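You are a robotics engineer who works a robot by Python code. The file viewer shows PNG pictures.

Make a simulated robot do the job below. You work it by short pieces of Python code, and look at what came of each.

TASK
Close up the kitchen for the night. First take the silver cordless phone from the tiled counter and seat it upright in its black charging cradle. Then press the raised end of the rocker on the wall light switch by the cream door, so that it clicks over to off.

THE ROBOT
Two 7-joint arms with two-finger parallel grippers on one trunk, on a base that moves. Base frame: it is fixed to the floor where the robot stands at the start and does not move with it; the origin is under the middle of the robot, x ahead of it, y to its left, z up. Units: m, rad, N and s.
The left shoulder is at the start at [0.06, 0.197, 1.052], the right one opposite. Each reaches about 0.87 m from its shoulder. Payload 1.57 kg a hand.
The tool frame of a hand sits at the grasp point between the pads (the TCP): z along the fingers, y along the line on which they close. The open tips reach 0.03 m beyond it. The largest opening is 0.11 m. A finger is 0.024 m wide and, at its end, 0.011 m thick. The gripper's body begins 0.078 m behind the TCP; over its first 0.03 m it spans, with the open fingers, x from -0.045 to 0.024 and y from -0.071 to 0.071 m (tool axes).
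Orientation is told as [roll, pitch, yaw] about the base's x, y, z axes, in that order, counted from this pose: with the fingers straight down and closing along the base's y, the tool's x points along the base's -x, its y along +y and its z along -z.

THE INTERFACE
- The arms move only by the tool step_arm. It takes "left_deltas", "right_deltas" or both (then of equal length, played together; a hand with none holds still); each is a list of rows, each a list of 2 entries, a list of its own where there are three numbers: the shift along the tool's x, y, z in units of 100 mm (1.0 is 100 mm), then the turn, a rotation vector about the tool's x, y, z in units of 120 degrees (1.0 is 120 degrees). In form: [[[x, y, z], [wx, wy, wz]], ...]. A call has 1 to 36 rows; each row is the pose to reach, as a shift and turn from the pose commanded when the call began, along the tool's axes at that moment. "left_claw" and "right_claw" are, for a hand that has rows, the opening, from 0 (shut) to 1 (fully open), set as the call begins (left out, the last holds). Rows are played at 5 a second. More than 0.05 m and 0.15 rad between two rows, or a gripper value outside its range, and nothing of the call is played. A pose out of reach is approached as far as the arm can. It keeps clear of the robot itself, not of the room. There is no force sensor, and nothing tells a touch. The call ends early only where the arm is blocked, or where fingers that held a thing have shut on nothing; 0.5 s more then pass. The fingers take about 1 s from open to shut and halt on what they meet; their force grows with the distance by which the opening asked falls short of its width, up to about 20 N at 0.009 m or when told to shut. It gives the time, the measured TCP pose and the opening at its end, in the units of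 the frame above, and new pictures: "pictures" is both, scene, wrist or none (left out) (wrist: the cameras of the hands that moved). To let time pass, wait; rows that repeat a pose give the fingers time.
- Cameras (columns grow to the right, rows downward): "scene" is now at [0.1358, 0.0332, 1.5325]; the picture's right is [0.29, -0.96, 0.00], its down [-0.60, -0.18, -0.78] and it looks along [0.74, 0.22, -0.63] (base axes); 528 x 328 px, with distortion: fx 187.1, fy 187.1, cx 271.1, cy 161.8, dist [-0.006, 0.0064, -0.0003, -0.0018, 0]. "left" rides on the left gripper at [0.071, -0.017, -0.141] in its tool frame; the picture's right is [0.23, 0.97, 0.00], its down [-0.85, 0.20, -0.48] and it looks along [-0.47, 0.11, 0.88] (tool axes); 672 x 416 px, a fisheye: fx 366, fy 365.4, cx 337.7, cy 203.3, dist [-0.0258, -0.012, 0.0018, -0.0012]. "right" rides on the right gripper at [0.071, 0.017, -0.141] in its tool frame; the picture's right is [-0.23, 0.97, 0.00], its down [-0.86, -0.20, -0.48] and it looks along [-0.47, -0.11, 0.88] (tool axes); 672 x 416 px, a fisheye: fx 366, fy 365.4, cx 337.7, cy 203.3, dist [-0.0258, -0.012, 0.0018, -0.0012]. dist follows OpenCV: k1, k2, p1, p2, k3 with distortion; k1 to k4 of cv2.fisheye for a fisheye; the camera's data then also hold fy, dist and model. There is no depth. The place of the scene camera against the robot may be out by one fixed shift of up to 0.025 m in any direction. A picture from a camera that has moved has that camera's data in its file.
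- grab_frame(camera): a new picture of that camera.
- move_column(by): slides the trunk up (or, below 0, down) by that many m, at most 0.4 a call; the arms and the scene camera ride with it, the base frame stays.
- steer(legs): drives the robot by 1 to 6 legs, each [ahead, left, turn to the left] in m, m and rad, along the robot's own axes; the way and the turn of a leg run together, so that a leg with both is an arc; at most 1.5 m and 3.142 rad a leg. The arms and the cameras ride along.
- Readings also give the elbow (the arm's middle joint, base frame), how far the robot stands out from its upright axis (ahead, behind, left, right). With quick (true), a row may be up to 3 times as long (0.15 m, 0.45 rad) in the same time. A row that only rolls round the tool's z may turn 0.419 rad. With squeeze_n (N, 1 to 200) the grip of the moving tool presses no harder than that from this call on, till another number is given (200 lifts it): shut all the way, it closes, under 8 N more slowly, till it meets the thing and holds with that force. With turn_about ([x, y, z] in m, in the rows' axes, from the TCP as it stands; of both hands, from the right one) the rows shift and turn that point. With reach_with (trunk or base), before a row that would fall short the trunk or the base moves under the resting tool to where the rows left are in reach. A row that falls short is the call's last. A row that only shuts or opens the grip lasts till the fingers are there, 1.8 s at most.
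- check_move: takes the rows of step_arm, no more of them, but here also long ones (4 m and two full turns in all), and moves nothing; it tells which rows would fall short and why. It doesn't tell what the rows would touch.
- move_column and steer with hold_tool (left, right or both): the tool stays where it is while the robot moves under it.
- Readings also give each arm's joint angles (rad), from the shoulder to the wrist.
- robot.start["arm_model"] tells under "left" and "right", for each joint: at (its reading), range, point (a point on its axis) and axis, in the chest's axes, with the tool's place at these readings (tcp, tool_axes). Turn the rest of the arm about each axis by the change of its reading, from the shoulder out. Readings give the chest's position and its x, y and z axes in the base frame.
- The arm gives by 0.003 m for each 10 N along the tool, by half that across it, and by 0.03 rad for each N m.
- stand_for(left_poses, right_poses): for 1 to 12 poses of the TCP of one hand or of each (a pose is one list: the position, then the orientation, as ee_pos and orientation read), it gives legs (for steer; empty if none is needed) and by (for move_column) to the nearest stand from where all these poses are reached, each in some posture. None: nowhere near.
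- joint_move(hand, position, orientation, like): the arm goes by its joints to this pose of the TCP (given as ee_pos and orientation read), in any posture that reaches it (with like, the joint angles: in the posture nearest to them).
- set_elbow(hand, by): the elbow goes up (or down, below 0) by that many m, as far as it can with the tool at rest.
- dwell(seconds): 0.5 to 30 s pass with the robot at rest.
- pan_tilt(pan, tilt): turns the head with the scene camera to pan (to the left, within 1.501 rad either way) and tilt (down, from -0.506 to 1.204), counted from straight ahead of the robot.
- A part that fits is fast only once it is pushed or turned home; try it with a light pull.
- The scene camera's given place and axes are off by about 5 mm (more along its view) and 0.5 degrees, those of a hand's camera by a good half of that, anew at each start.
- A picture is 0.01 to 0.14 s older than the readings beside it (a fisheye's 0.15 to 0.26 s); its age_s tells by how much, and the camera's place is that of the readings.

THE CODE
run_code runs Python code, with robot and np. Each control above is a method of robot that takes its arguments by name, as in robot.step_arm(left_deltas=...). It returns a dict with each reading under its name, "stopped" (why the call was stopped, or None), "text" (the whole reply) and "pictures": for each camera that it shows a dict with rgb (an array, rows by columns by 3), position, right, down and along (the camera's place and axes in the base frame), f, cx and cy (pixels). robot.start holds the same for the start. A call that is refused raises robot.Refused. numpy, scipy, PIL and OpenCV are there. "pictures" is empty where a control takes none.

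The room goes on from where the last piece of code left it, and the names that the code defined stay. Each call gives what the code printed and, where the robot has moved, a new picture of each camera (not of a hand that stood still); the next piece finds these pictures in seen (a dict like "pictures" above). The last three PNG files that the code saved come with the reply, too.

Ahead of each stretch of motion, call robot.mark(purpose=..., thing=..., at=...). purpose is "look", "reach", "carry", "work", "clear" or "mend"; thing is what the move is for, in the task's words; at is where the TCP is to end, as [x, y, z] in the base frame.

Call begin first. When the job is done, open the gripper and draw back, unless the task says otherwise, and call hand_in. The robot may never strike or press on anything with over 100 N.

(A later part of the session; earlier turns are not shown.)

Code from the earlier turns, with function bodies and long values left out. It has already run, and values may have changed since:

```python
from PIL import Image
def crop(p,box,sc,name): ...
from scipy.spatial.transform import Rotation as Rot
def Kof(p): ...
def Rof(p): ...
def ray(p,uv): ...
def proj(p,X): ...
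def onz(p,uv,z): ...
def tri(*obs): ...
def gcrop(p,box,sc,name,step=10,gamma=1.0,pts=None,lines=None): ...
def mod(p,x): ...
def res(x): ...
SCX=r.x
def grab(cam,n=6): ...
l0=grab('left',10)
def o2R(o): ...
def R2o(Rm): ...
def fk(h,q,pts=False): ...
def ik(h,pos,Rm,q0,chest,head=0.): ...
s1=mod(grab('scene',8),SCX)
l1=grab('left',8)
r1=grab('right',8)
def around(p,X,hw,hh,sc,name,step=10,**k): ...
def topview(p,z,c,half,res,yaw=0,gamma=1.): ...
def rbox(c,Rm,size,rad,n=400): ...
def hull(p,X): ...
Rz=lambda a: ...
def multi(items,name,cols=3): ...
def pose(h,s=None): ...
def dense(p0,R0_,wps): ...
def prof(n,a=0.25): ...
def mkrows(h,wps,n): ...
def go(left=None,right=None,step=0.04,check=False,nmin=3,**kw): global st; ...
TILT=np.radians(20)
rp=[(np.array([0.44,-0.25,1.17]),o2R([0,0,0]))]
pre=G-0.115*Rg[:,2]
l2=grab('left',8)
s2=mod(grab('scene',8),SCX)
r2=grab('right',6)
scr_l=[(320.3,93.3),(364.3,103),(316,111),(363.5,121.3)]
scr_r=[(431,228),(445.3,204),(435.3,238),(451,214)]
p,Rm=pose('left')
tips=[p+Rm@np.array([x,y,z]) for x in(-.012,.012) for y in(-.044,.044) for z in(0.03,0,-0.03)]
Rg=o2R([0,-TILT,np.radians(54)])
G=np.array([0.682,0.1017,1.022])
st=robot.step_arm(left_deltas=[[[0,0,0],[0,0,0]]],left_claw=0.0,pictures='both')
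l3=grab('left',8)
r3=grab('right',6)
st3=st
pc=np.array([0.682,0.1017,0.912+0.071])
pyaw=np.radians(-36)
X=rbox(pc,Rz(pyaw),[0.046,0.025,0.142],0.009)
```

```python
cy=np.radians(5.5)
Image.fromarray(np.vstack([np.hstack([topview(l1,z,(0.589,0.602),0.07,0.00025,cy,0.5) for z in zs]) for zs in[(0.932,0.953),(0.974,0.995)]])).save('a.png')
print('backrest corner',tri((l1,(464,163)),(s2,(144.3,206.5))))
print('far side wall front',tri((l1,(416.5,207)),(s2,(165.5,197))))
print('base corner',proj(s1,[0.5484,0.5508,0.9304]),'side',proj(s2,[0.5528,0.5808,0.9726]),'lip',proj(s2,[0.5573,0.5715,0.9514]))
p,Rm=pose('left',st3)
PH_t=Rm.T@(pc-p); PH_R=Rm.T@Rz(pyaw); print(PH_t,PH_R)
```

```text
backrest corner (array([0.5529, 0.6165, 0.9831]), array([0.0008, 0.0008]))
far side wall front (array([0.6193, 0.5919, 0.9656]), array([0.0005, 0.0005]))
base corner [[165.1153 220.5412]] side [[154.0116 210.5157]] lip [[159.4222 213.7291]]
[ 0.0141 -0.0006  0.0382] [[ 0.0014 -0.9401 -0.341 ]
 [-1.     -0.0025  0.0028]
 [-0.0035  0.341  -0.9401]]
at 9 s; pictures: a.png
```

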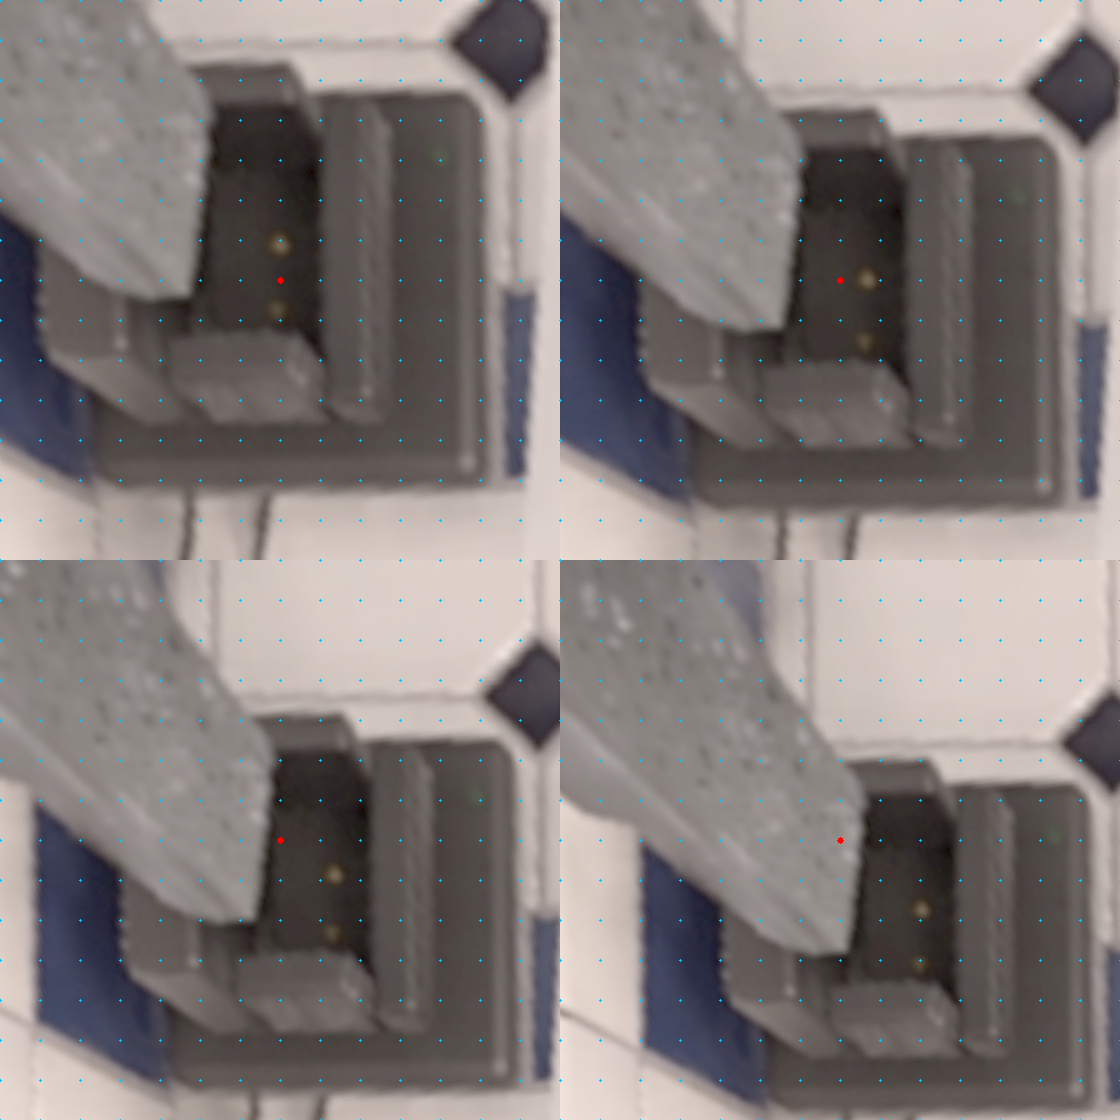

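```python
def tcp_for(bottom,yaw,lean=0.):
    Rp=Rz(yaw)@Rot.from_euler('x',-lean).as_matrix(); Rt=Rp@PH_R.T
    return np.array(bottom)+Rp@[0,0,0.071]-Rt@PH_t,Rt
cy=np.radians(6)
T=tcp_for([0.588,0.599,1.005],cy); print(T[0],R2o(T[1]))
w=[tcp_for([0.681,0.104,0.945],pyaw),tcp_for([0.665,0.19,0.995],np.radians(-28)),tcp_for([0.61,0.48,1.012],np.radians(0)),T]
go(left=w,check=True)
robot.mark(purpose="carry",thing="silver cordless phone",at=tcp_for([0.588,0.600,0.938],cy)[0].tolist())
go(left=w,step=0.038)
l4=grab('left',10); s4=mod(grab('scene',8),SCX); st4=st
p,Rm=pose('left')
X=rbox(p+Rm@PH_t,Rm@PH_R,[0.046,0.025,0.142],0.009)
gcrop(l4,(220,0,460,300),3.5,'a.png',20,lines=[hull(l4,X)])
gcrop(l4,(280,0,430,110),9,'b.png',10,gamma=0.5)
around(s4,[0.585,0.595,0.99],36,36,12,'c.png',5,gamma=0.6,lines=[hull(s4,X)])
```

```text
[0.5875 0.5992 1.1167] [ 0.003 -0.348  1.677]
19 every row is in reach
rows 19 stopped None t 14.2
left [0.5904, 0.5999, 1.1144] [0.004, -0.348, 1.669] 0.0467 [0.56, 0.515, -0.117, 1.04, -0.241, 1.408, 1.03] [0.3536, 0.3261, 1.3063] aim [0.5875 0.5992 1.1167] [ 0.003 -0.348  1.677]
at 14 s; pictures: scene, left, a.png, b.png, c.png
```

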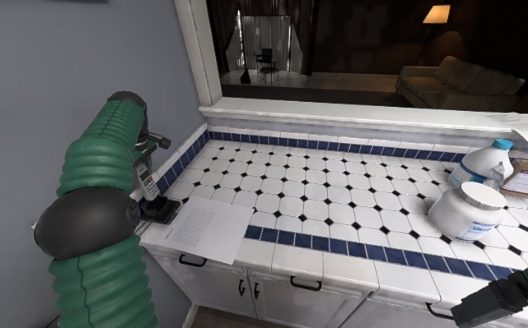

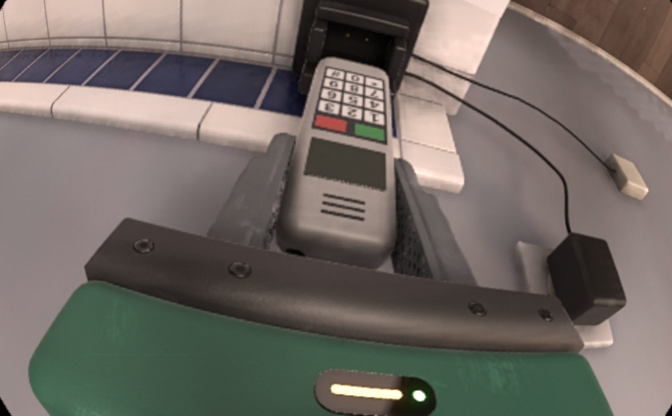

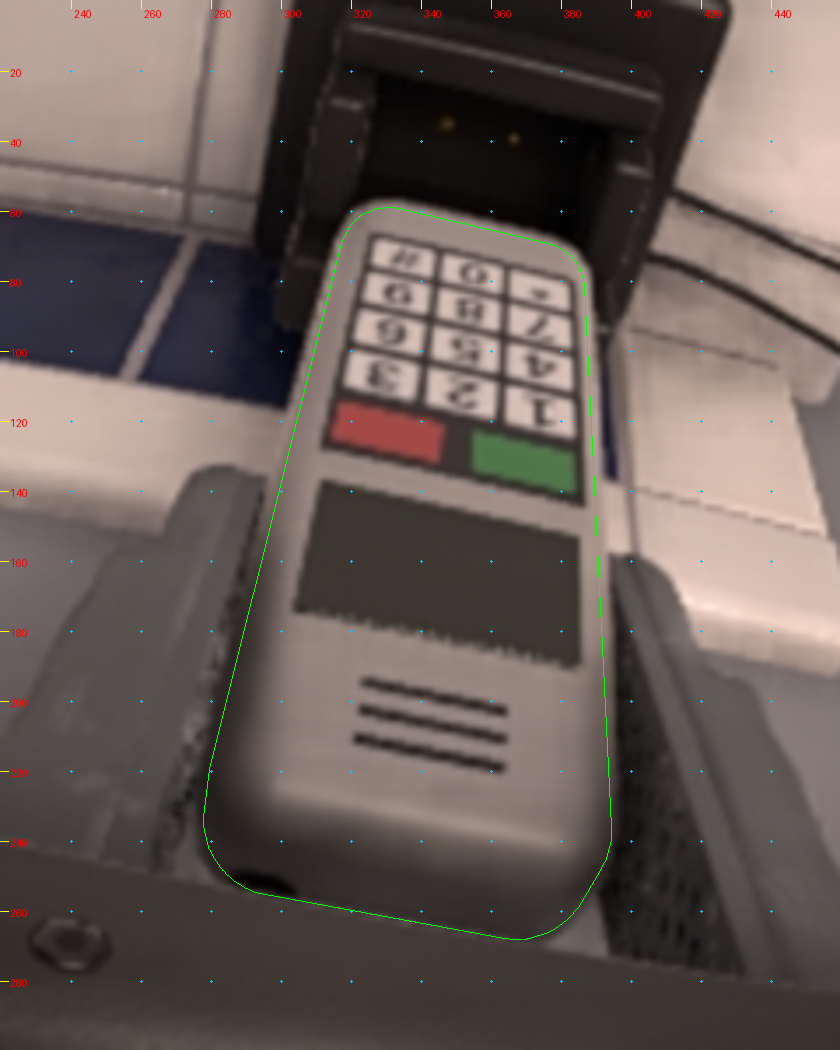

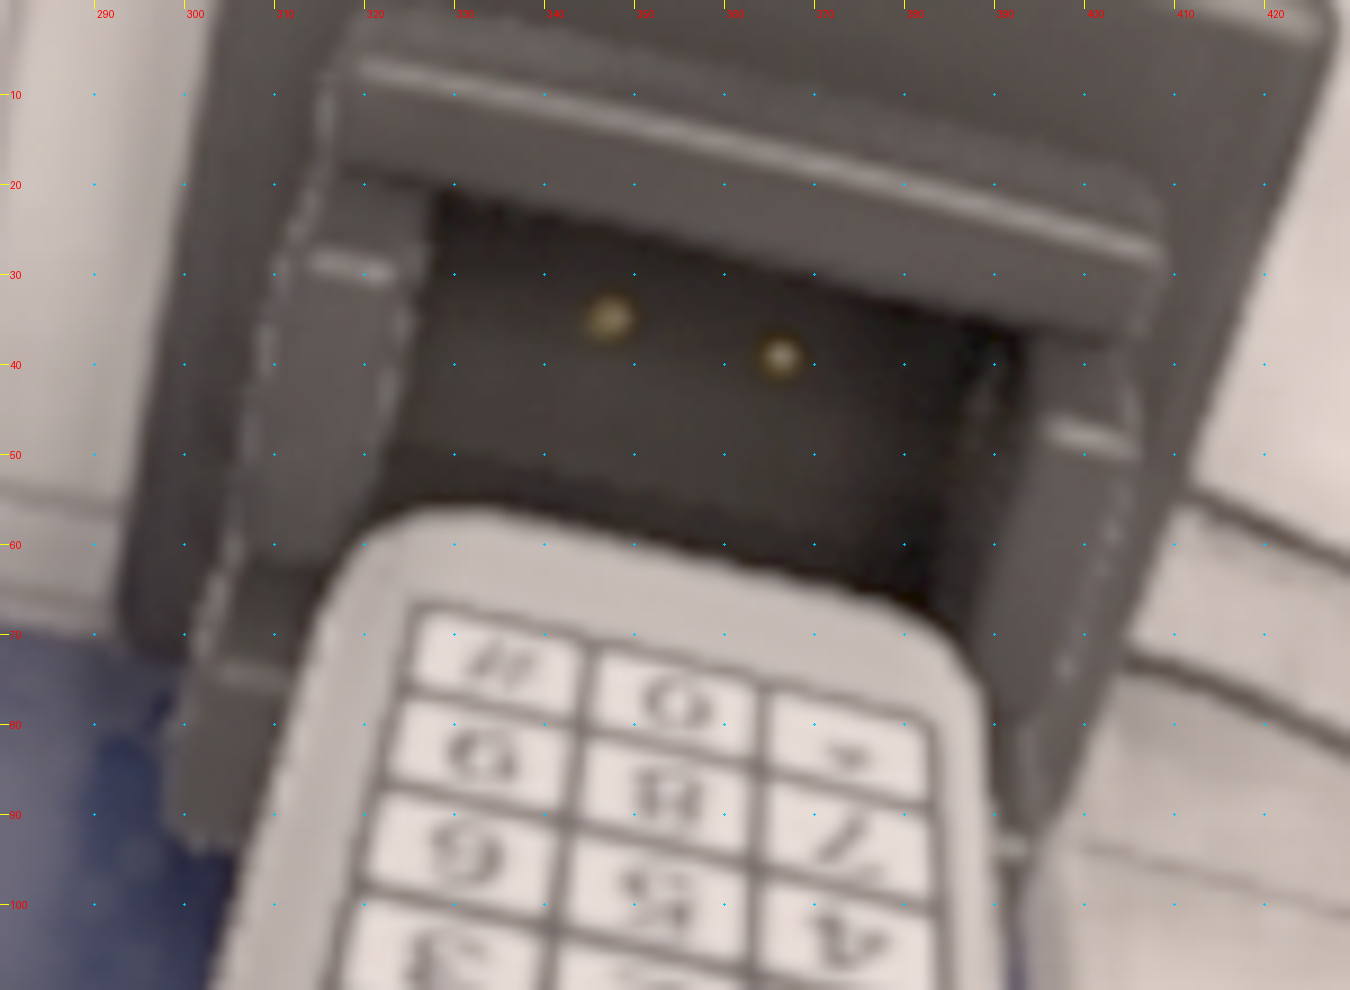

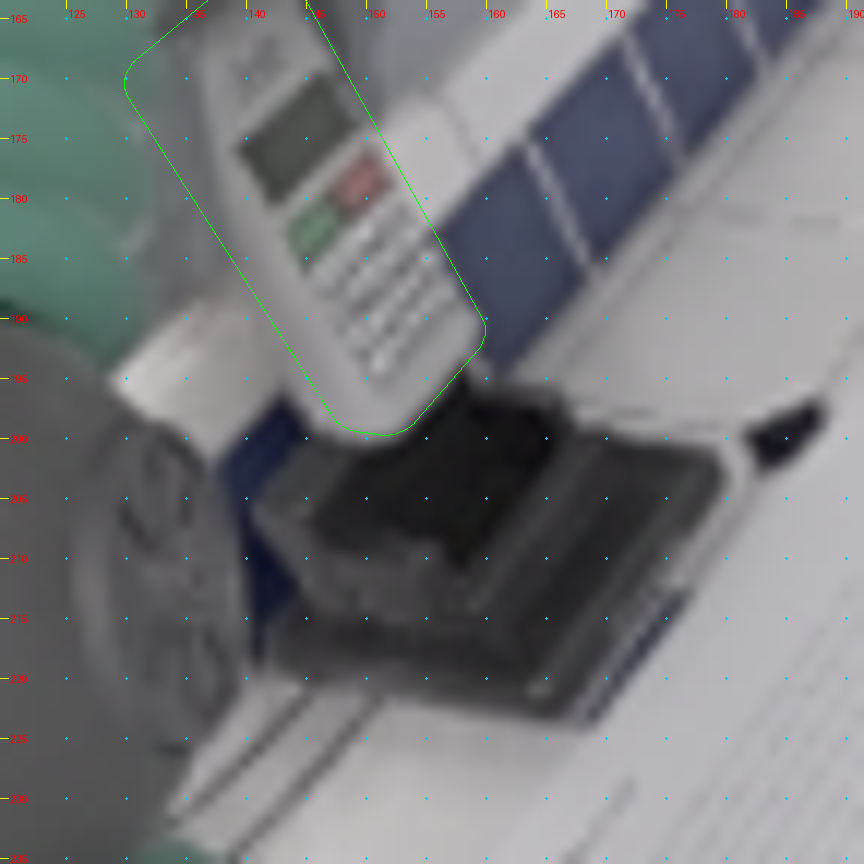

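```python
print('pin near',tri((l1,(429.8,164.7)),(l4,(366.3,39))))
print('pin far',tri((l1,(425.8,178)),(l4,(347.3,34.8))))
print('lip near',tri((l0,(400.3,259)),(l1,(414.2,144)),(l4,(407.5,27.3))))
print('side near',tri((l0,(412.3,268.5)),(l1,(428,149.3)),(l4,(404.5,49.3))))
print('side far',tri((l1,(416.5,207)),(l4,(322,29.8))))
print('back near',tri((l1,(464,163)),(l4,(393,94))))
for z in (0.95,):
    A,B=onz(l4,(407.5,27.3),z),onz(l4,(320,7),z); d=B-A; print('lip',(A+B)/2,np.degrees(np.arctan2(d[1],d[0])),np.linalg.norm(d))
    print('lip inner',onz(l4,(360,28.3),z))
A,B=onz(l4,(400.5,48),0.968),onz(l4,(318.5,29.2),0.968); d=B-A; print('sides',(A+B)/2,np.degrees(np.arctan2(d[1],d[0])),np.linalg.norm(d))
A,B=onz(l4,(393,94),0.985),onz(l4,(303,73.8),0.985); d=B-A; print('back',(A+B)/2,np.degrees(np.arctan2(d[1],d[0])),np.linalg.norm(d))
print('floor back edge',onz(l4,(353,54.5),0.934))
p,Rm=pose('left'); Rp=Rm@PH_R; print('phone bottom',p+Rm@PH_t-Rp@[0,0,0.071],Rot.from_matrix(Rp).as_euler('xyz',degrees=True))
print('cam in tool',Rm.T@(l4['position']-p)); p3,R3=pose('left',st3); print(R3.T@(l3['position']-p3))
Image.fromarray(np.vstack([np.hstack([topview(l4,z,(0.589,0.602),0.07,0.00025,cy,0.5) for z in zs]) for zs in[(0.934,0.951),(0.968,0.985)]])).save('a.png')
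```

```text
pin near (array([0.5812, 0.6001, 0.9313]), array([0.002, 0.002]))
pin far (array([0.5975, 0.6012, 0.9318]), array([0.0015, 0.0015]))
lip near (array([0.5576, 0.5708, 0.9505]), array([0.0007, 0.0013, 0.0019]))
side near (array([0.5558, 0.5826, 0.9668]), array([0.0013, 0.0012, 0.0011]))
side far (array([0.619 , 0.5907, 0.9646]), array([0.0015, 0.0015]))
back near (array([0.5535, 0.6149, 0.983 ]), array([0.0013, 0.0013]))
lip [0.5919 0.5728 0.95  ] 6.3433879971771505 0.06858868874554674
lip inner [0.5915 0.5837 0.95  ]
sides [0.5907 0.5847 0.968 ] 6.2779342377118 0.06185188062300266
back [0.5881 0.6159 0.985 ] 5.897248734813803 0.06834527932874224
floor back edge [0.5871 0.6148 0.934 ]
phone bottom [0.5908 0.5996 1.0027] [-0.0001  0.0539  5.559 ]
cam in tool [ 0.0719 -0.0177 -0.1419]
[ 0.0708 -0.0175 -0.1408]
at 14 s; pictures: a.png
```

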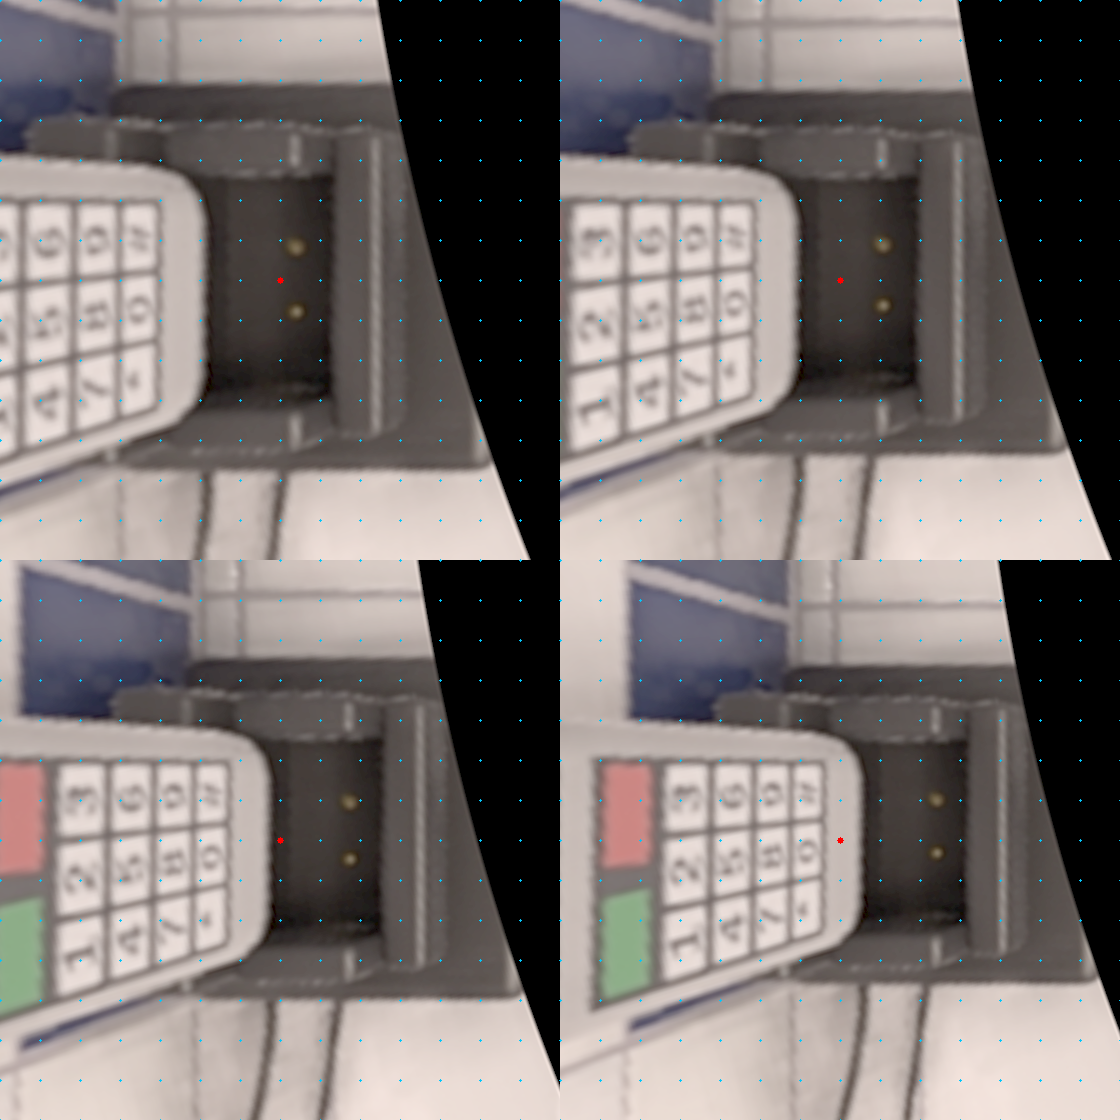

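```python
p,Rm=pose('left'); Rn=Rz(np.radians(0.6))@Rm
robot.mark(purpose="carry",thing="silver cordless phone",at=[0.589,0.601,1.042])
go(left=[(p+[-0.0015,0.0007,-0.015],Rn),(p+[-0.0015,0.0007,-0.048],Rn)],step=0.014)
l5=grab('left',8); s5=mod(grab('scene',6),SCX); st5=st
p,Rm=pose('left'); Rp=Rm@PH_R; print('phone bottom',p+Rm@PH_t-Rp@[0,0,0.071],Rot.from_matrix(Rp).as_euler('xyz',degrees=True))
X=rbox(p+Rm@PH_t,Rm@PH_R,[0.046,0.025,0.142],0.009)
gcrop(l5,(280,0,430,130),8,'b.png',10,gamma=0.5)
around(s5,[0.585,0.595,0.97],36,36,12,'c.png',5,gamma=0.6,lines=[hull(s5,X)])
```

```text
rows 5 stopped None t 15.7
left [0.5873, 0.6002, 1.0676] [0.006, -0.347, 1.675] 0.0467 [0.548, 0.504, -0.127, 1.211, -0.248, 1.258, 1.079] [0.3498, 0.3246, 1.3065] aim [0.5889 0.6006 1.0664] [ 0.004  -0.348   1.6795]
phone bottom [0.5875 0.5998 0.9559] [-0.0575  0.1616  5.9417]
at 16 s; pictures: scene, left, b.png, c.png
```

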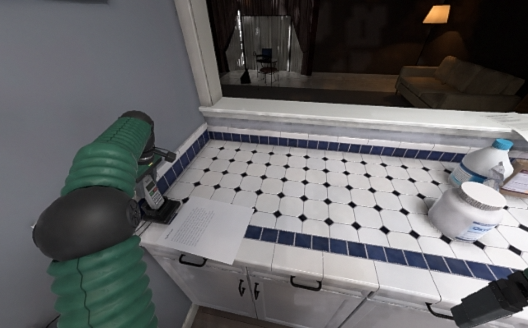

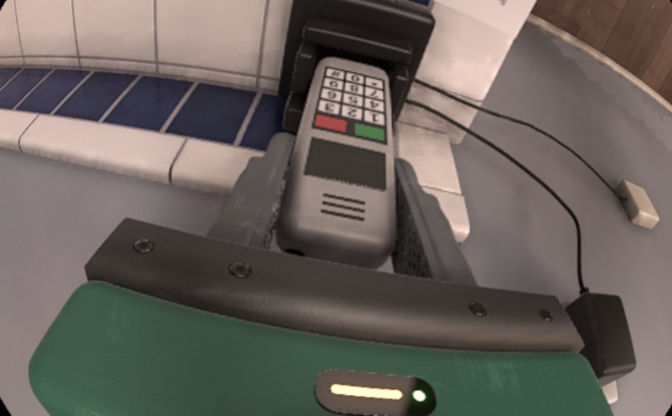

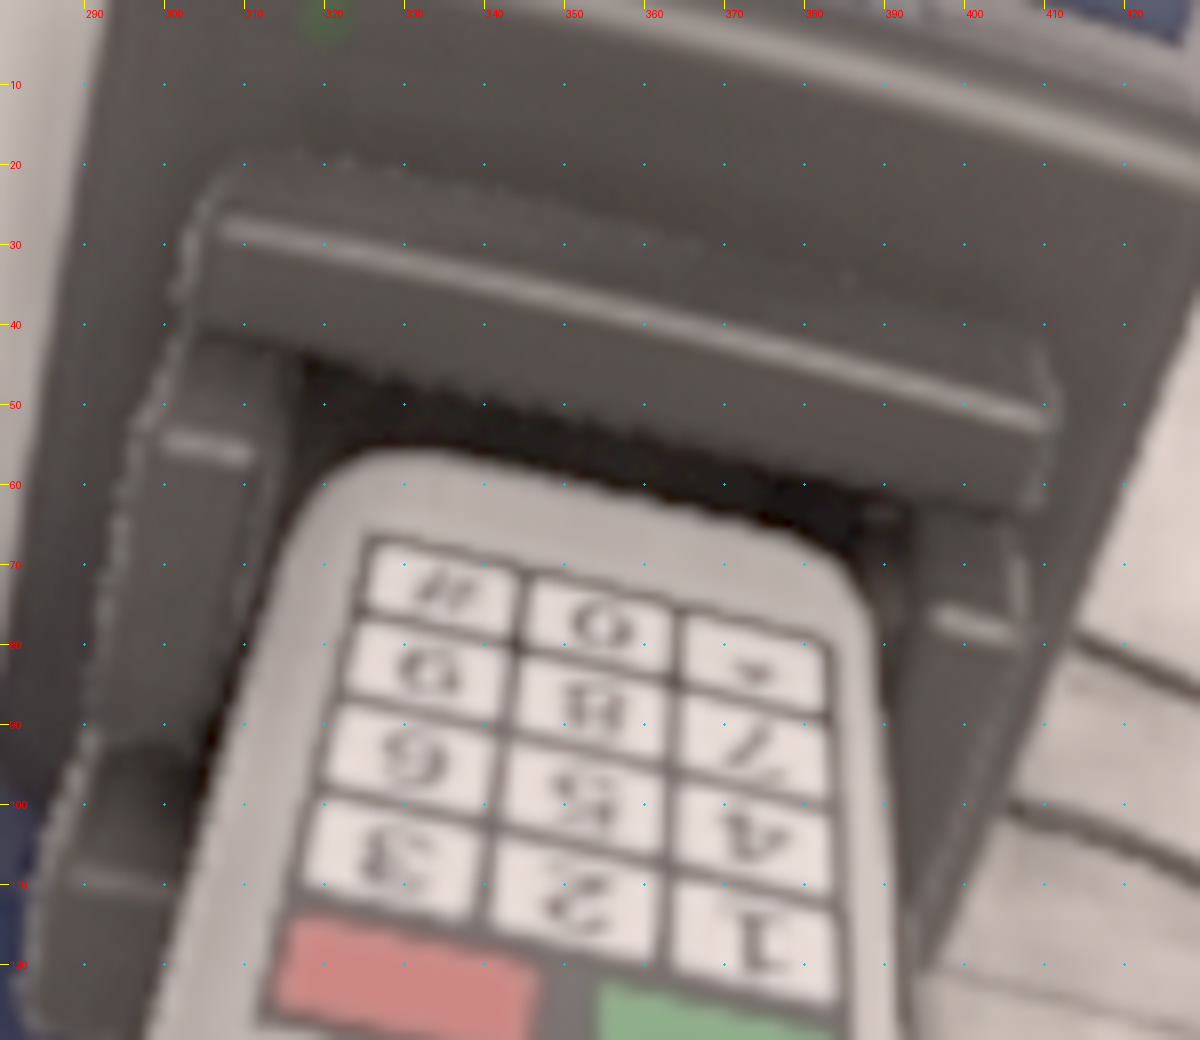

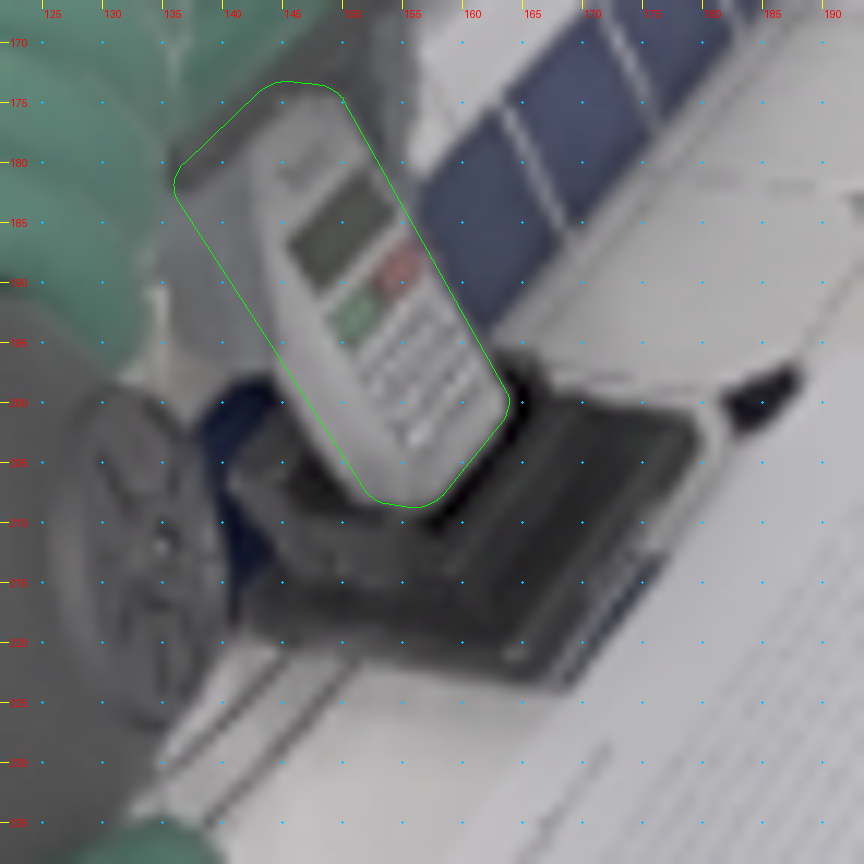

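```python
p,Rm=pose('left')
print('lip inner',onz(l5,(355,53),0.95))
go(left=[(p+[0,0,-0.028],Rm)],step=0.009)
l6=grab('left',8); s6=mod(grab('scene',6),SCX); st6=st
p,Rm=pose('left'); Rp=Rm@PH_R; print('phone bottom',p+Rm@PH_t-Rp@[0,0,0.071],Rot.from_matrix(Rp).as_euler('xyz',degrees=True))
X=rbox(p+Rm@PH_t,Rm@PH_R,[0.046,0.025,0.142],0.009)
gcrop(l6,(280,0,430,130),8,'b.png',10,gamma=0.5)
around(s6,[0.585,0.595,0.97],36,36,12,'c.png',5,gamma=0.6,lines=[hull(s6,X)])
```

```text
lip inner [0.5902 0.5851 0.95  ]
rows 5 stopped None t 17.0
left [0.5878, 0.6002, 1.0462] [0.001, -0.352, 1.679] 0.0467 [0.541, 0.508, -0.134, 1.283, -0.255, 1.18, 1.103] [0.35, 0.3248, 1.3048] aim [0.5873 0.6002 1.0396] [ 0.006 -0.347  1.675]
phone bottom [0.5884 0.6004 0.9345] [ 0.2294 -0.1072  6.0729]
at 17 s; pictures: scene, left, b.png, c.png
```

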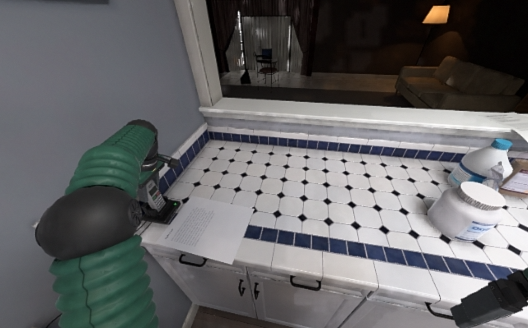

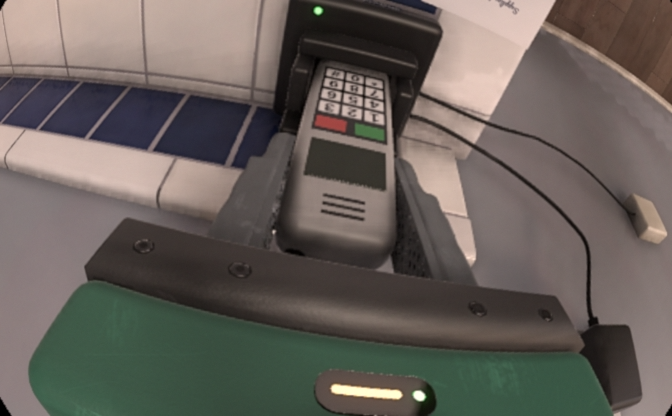

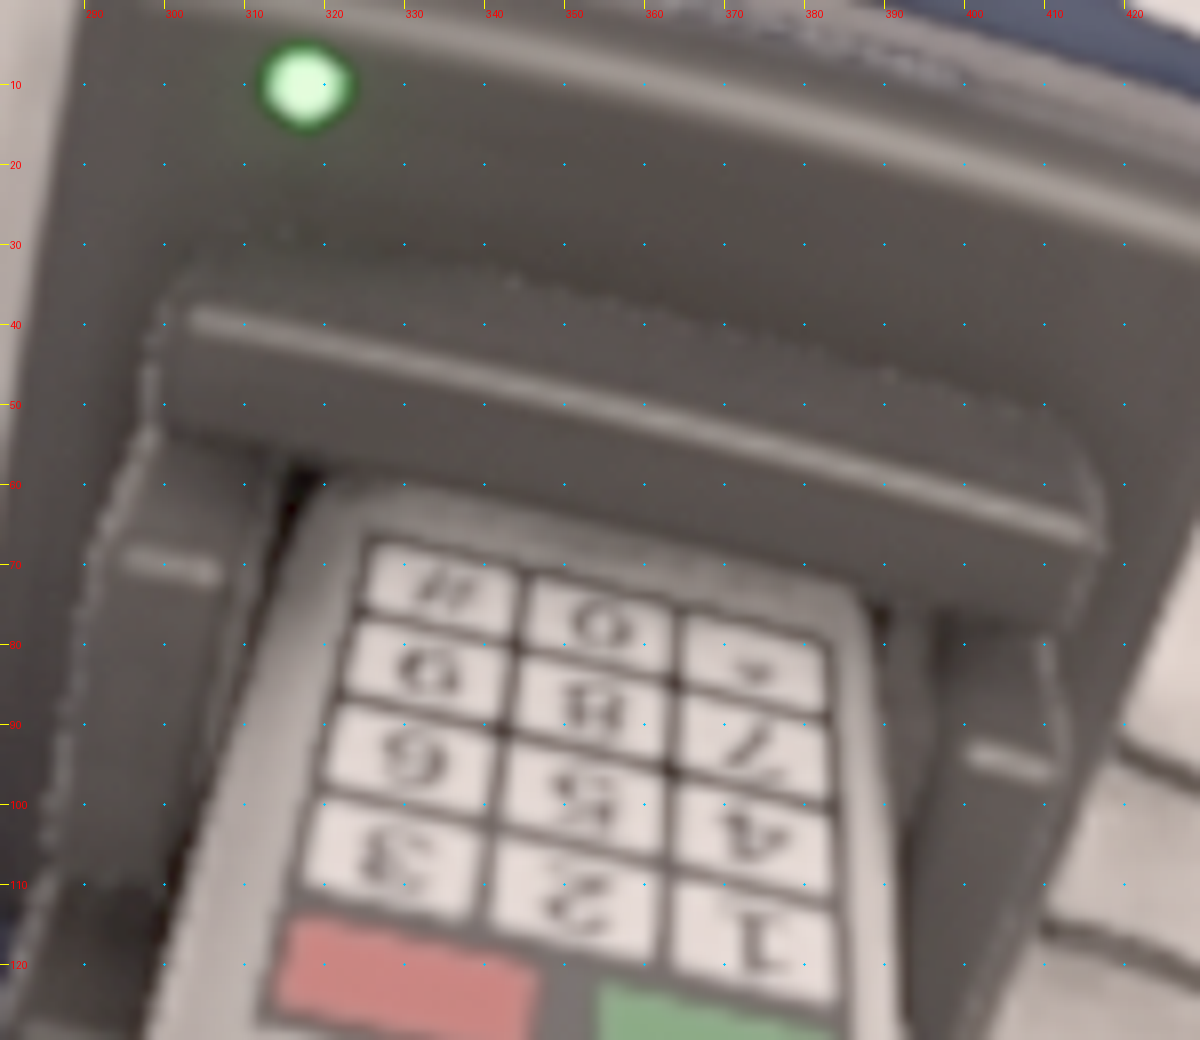

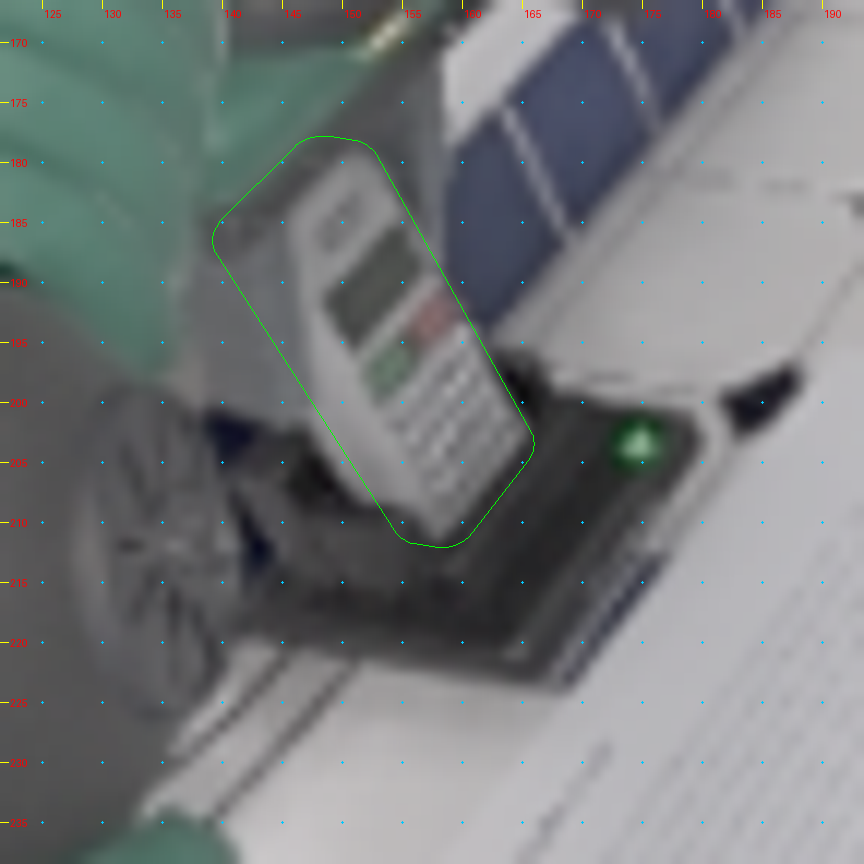

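```python
robot.mark(purpose="clear",thing="silver cordless phone",at=[0.46,0.30,1.16])
p,Rm=pose('left')
d=(Rm.T@np.array([0,0,0.005])/0.1).tolist()
st=robot.step_arm(left_deltas=[[d,[0,0,0]]],left_claw=0.75); print(st['left_ee_pos'],st['left_width'],st['t'])
if st['left_width']>0.06:
    p,Rm=pose('left')
    go(left=[(p-0.06*Rm[:,2],Rm),(p-0.11*Rm[:,2]+[0,-0.012,0],Rm),(np.array([0.575,0.49,1.165]),Rm),(np.array([0.46,0.30,1.16]),o2R([0,0,0.9]))],step=0.038)
s7=mod(grab('scene',6),SCX)
around(s7,[0.585,0.595,1.0],40,40,10,'c.png',5,gamma=0.7,lines=[hull(s7,X)])
```

```text
[0.5877, 0.6001, 1.0459] 0.0828 17.8
rows 17 stopped None t 22.2
left [0.4577, 0.3011, 1.1607] [-0.001, 0.002, 0.896] 0.0828 [0.229, -0.237, -0.04, 1.785, -0.009, 1.595, 0.627] [0.1597, 0.2193, 1.3582] aim [0.46 0.3  1.16] [0.  0.  0.9]
at 22 s; pictures: scene, left, c.png
```

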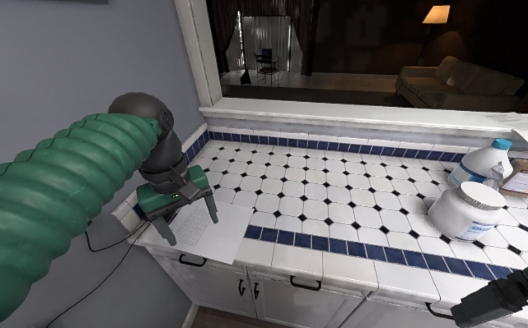

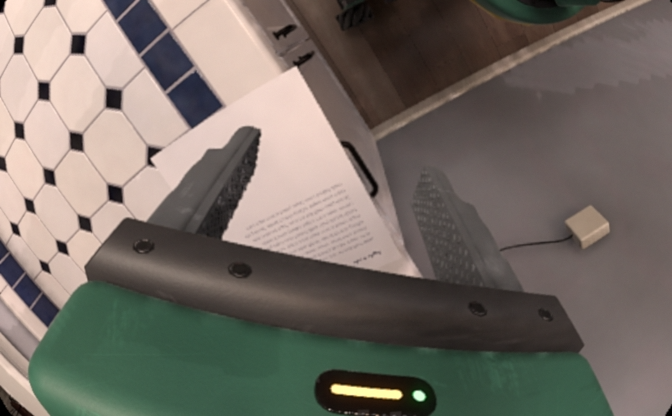

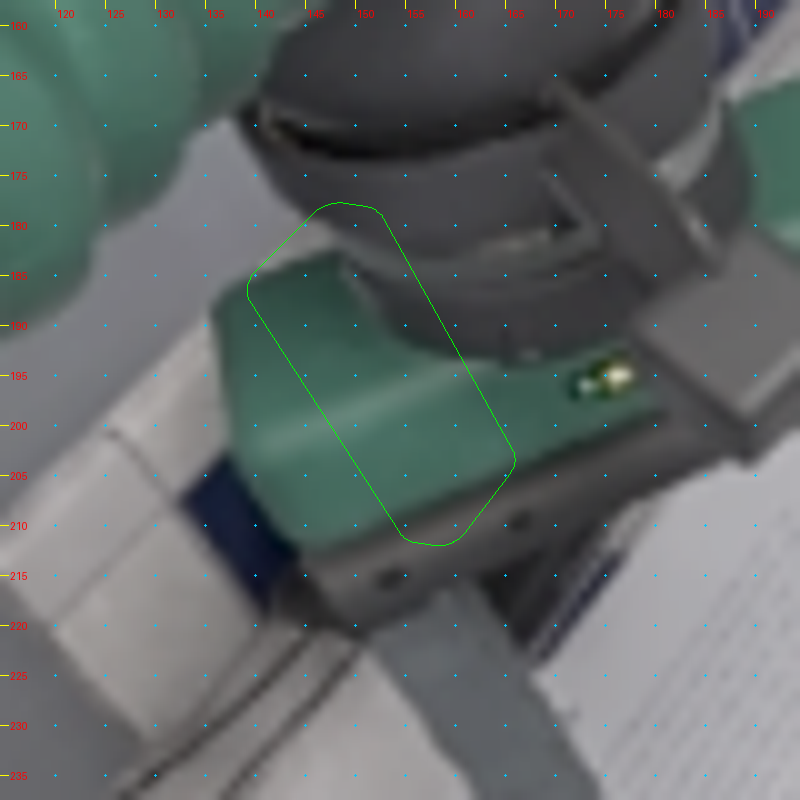

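```python
robot.mark(purpose="look",thing="wall light switch by the cream door",at=st['right_ee_pos'])
st=robot.pan_tilt(pan=-1.5,tilt=0.35); print(st['text'])
s8=mod(grab('scene',8),SCX)
gcrop(s8,(0,0,528,328),2.8,'a.png',40,gamma=0.8)
r8=grab('right',4); print(proj(r8,[0.588,0.6,1.0]))
```

```text
t: 24.4
left_ee_pos: [0.4577, 0.301, 1.1607]
left_orientation: [-0.001, 0.002, 0.896]
left_width: 0.0828
left_joint angles: [0.229, -0.237, -0.038, 1.785, -0.009, 1.595, 0.628]
left_elbow: [0.1597, 0.2193, 1.3582]
right_ee_pos: [0.4397, -0.2487, 1.17]
right_orientation: [-0.001, 0.002, -0.001]
right_width: 0.1099
right_joint angles: [-0.176, -0.311, -0.367, 1.791, -0.11, 1.644, -0.182]
right_elbow: [0.1384, -0.1919, 1.3546]
trunk travel left (down, up): [-0.547, 0.443]
robot x, y, heading: [0.1365, 0.0311, -0.001]
stands out: [0.379, 0.33, 0.325, 0.351]
chest position: [0.1402, 0.0312, 1.0513]
chest axes: [[1.0, 0.0001, -0.0007], [-0.0001, 1.0, 0.0002], [0.0007, -0.0002, 1.0]]
head pan, tilt: [-1.497, 0.353]
[[759.4108 140.6903]]
at 24 s; pictures: scene, a.png
```

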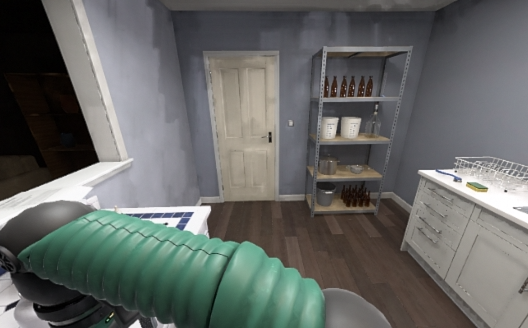

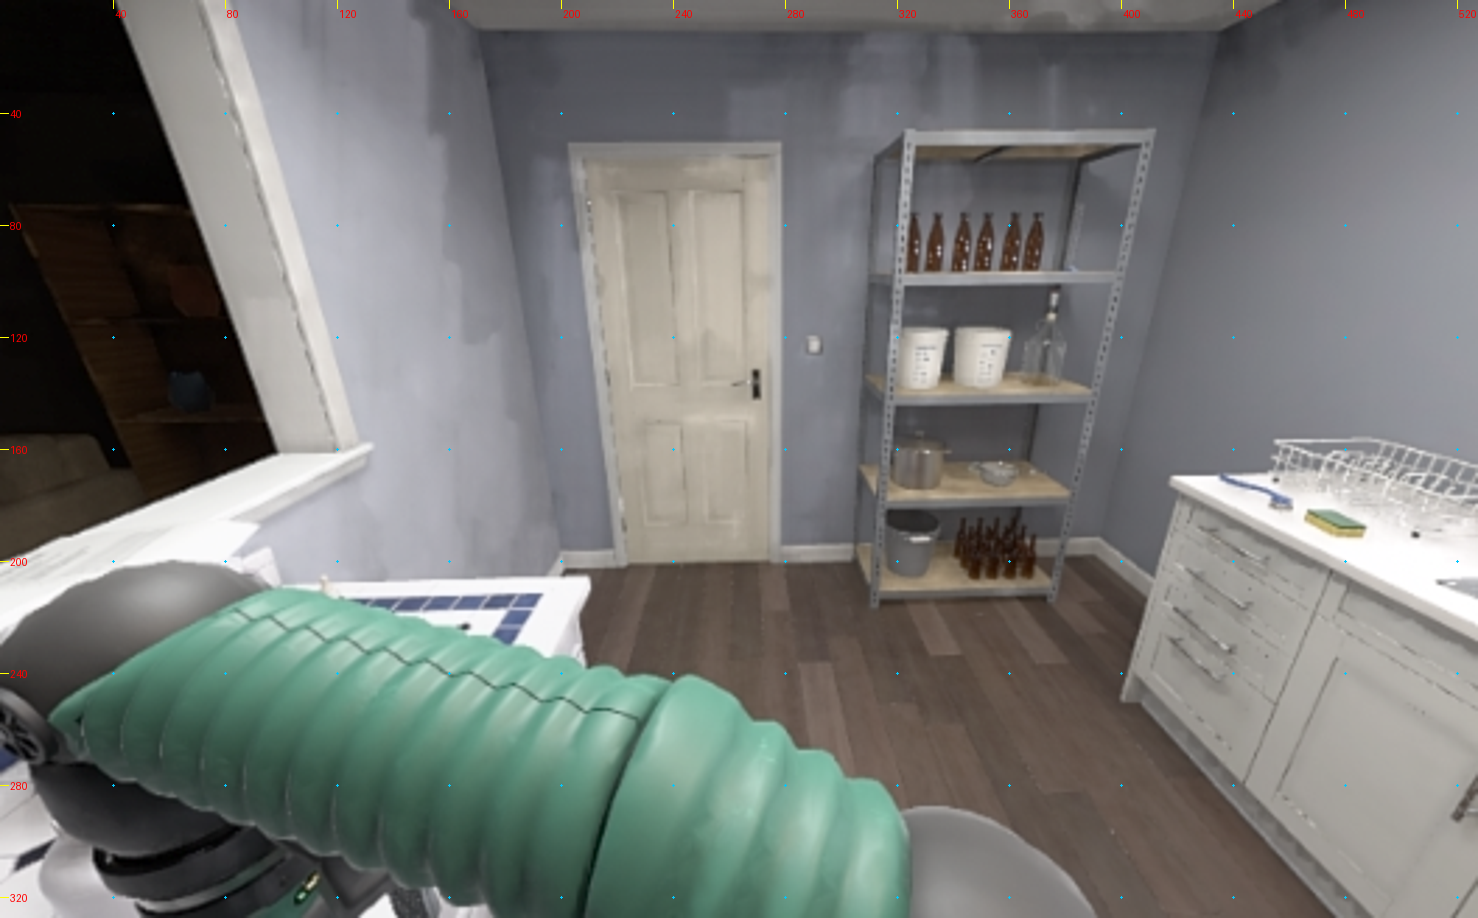

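```python
for n,uv,z in[('wall L',(202,202.3),0),('door L',(222,202),0),('door R',(277,200.3),0),('wall R',(304,199.8),0),('corner R',(391,197.5),0),('shelf FL',(311.7,216.5),0),('shelf FR',(375,214),0),('cab far',(400,250),0.1),('cab toe',(408,253),0),('cab toe near',(474,326),0),('cab top corner',(417.5,170.5),0.9),('cab top near',(527,222),0.9),('counter end',(210.5,206),0.912)]:
    print(n,onz(s8,uv,z))
def onplane(p,uv,P0_,n):
    o,d=ray(p,uv); return o+d*np.dot(P0_-o,n)/np.dot(d,n)
nw=np.array([-np.sin(0.11),np.cos(0.11),0])
W0=onz(s8,(290,200),0); SW=onplane(s8,(290.3,122.6),W0,nw); print(W0,SW)
gcrop(s8,(250,100,330,225),8,'a.png',10)
print(s8['position'])
```

```text
wall L [ 1.3811 -2.4318  0.    ]
door L [ 1.0838 -2.4595  0.    ]
door R [ 0.2581 -2.5603  0.    ]
wall R [-0.1564 -2.601   0.    ]
corner R [-1.5336 -2.7548  0.    ]
shelf FL [-0.2187 -2.1917  0.    ]
shelf FR [-1.0883 -2.3008  0.    ]
cab far [-0.9897 -1.5771  0.1   ]
cab toe [-1.1302 -1.6446  0.    ]
cab toe near [-1.1959 -1.0178 -0.    ]
cab top corner [-1.0203 -1.6965  0.9   ]
cab top near [-1.1302 -1.0033  0.9   ]
counter end [ 0.6123 -1.019   0.912 ]
[ 0.059  -2.5816  0.    ] [ 0.0965 -2.5774  1.1777]
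[ 0.1847 -0.0826  1.5561]
at 24 s; pictures: a.png
```

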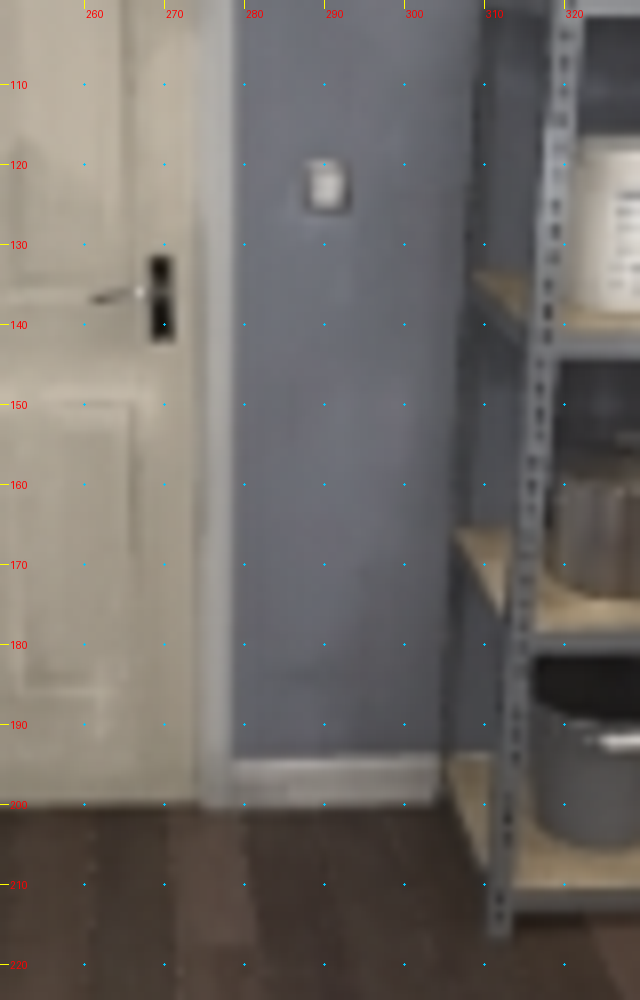

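```python
robot.mark(purpose="reach",thing="wall light switch",at=[0.08,-2.5,1.18])
st=robot.pan_tilt(pan=-0.15,tilt=0.42)
st=robot.steer(legs=[[-0.23,0,0]]); print(st['stopped'],st['robot x, y, heading'],st['stands out'],st['t'])
s9=mod(grab('scene',8),SCX)
around(s9,[0.585,0.595,1.0],40,40,10,'c.png',10,gamma=0.7,lines=[hull(s9,X)])
```

```text
None [-0.0921, 0.0295, 0.003] [0.378, 0.304, 0.325, 0.351] 28.3
at 28 s; pictures: scene, right, left, c.png
```

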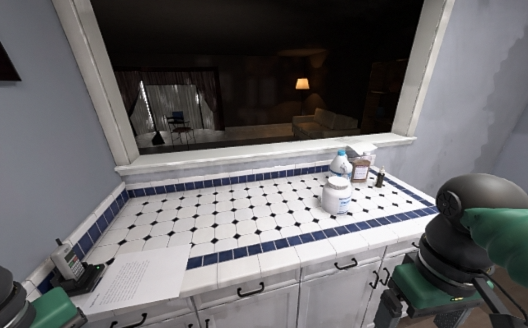

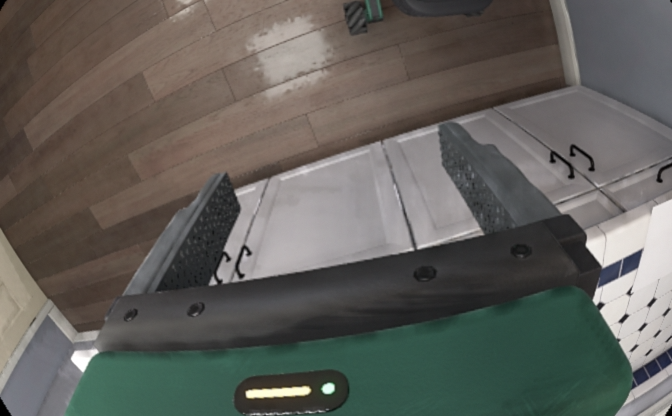

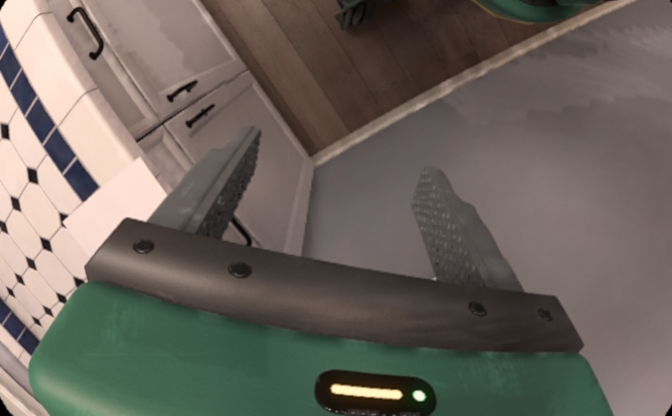

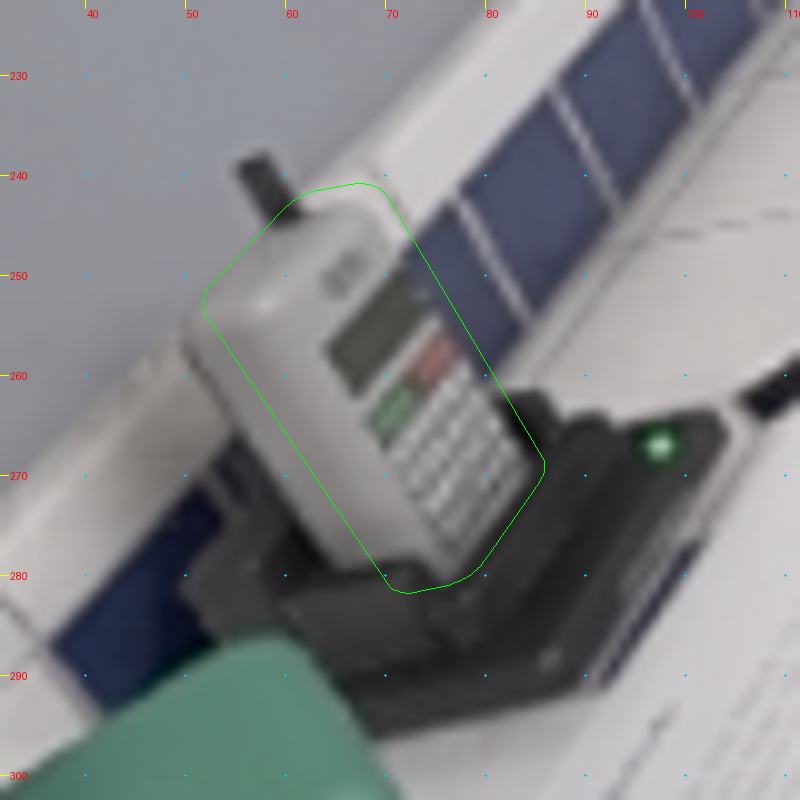

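```python
def leg(a,b):
    th=b[2]-a[2]; d=Rz(a[2])[:2,:2].T@(np.array(b[:2])-a[:2])
    V=np.eye(2) if abs(th)<1e-6 else np.array([[np.sin(th),-(1-np.cos(th))],[1-np.cos(th),np.sin(th)]])/th
    v=np.linalg.solve(V,d); return [float(v[0]),float(v[1]),float(th)]
a=np.array(st['robot x, y, heading']); hd=-np.pi/2+0.11
b=np.array([-0.015,-0.34,hd]); c=np.array([0.195,-1.795,hd])
legs=[leg(a,b),leg(b,c)]; print(legs)
robot.mark(purpose="reach",thing="wall light switch",at=[0.08,-2.5,1.18])
st=robot.steer(legs=legs); print(st['text'])
s10r=grab('scene',10); s10=mod(s10r,SCX)
around(s10,SW,30,30,14,'a.png',5)
gcrop(s10,(0,0,528,328),2.5,'b.png',40)
```

```text
[[0.3325160577705001, -0.2456088394780531, -1.4637963267948964], [1.4692595657028005, 0.04900335285281684, 0.0]]
t: 39.3
left_ee_pos: [0.5078, -2.0782, 1.1602]
left_orientation: [-0.001, 0.002, -0.561]
left_width: 0.0828
left_joint angles: [0.229, -0.239, -0.038, 1.785, -0.009, 1.595, 0.628]
left_elbow: [0.3928, -1.7898, 1.3611]
right_ee_pos: [-0.0426, -2.1242, 1.1704]
right_orientation: [0.0, 0.0, -1.454]
right_width: 0.1099
right_joint angles: [-0.176, -0.311, -0.367, 1.791, -0.11, 1.644, -0.182]
right_elbow: [-0.0173, -1.8178, 1.3607]
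trunk travel left (down, up): [-0.547, 0.443]
robot x, y, heading: [0.2066, -1.7943, -1.456]
stands out: [0.378, 0.329, 0.325, 0.351]
chest position: [0.2007, -1.7929, 1.0515]
chest axes: [[0.1162, -0.9932, -0.0002], [0.9932, 0.1162, 0.0], [0.0, -0.0002, 1.0]]
head pan, tilt: [-0.148, 0.419]
cut short: leg 1
at 39 s; pictures: scene, right, left, a.png, b.png
```

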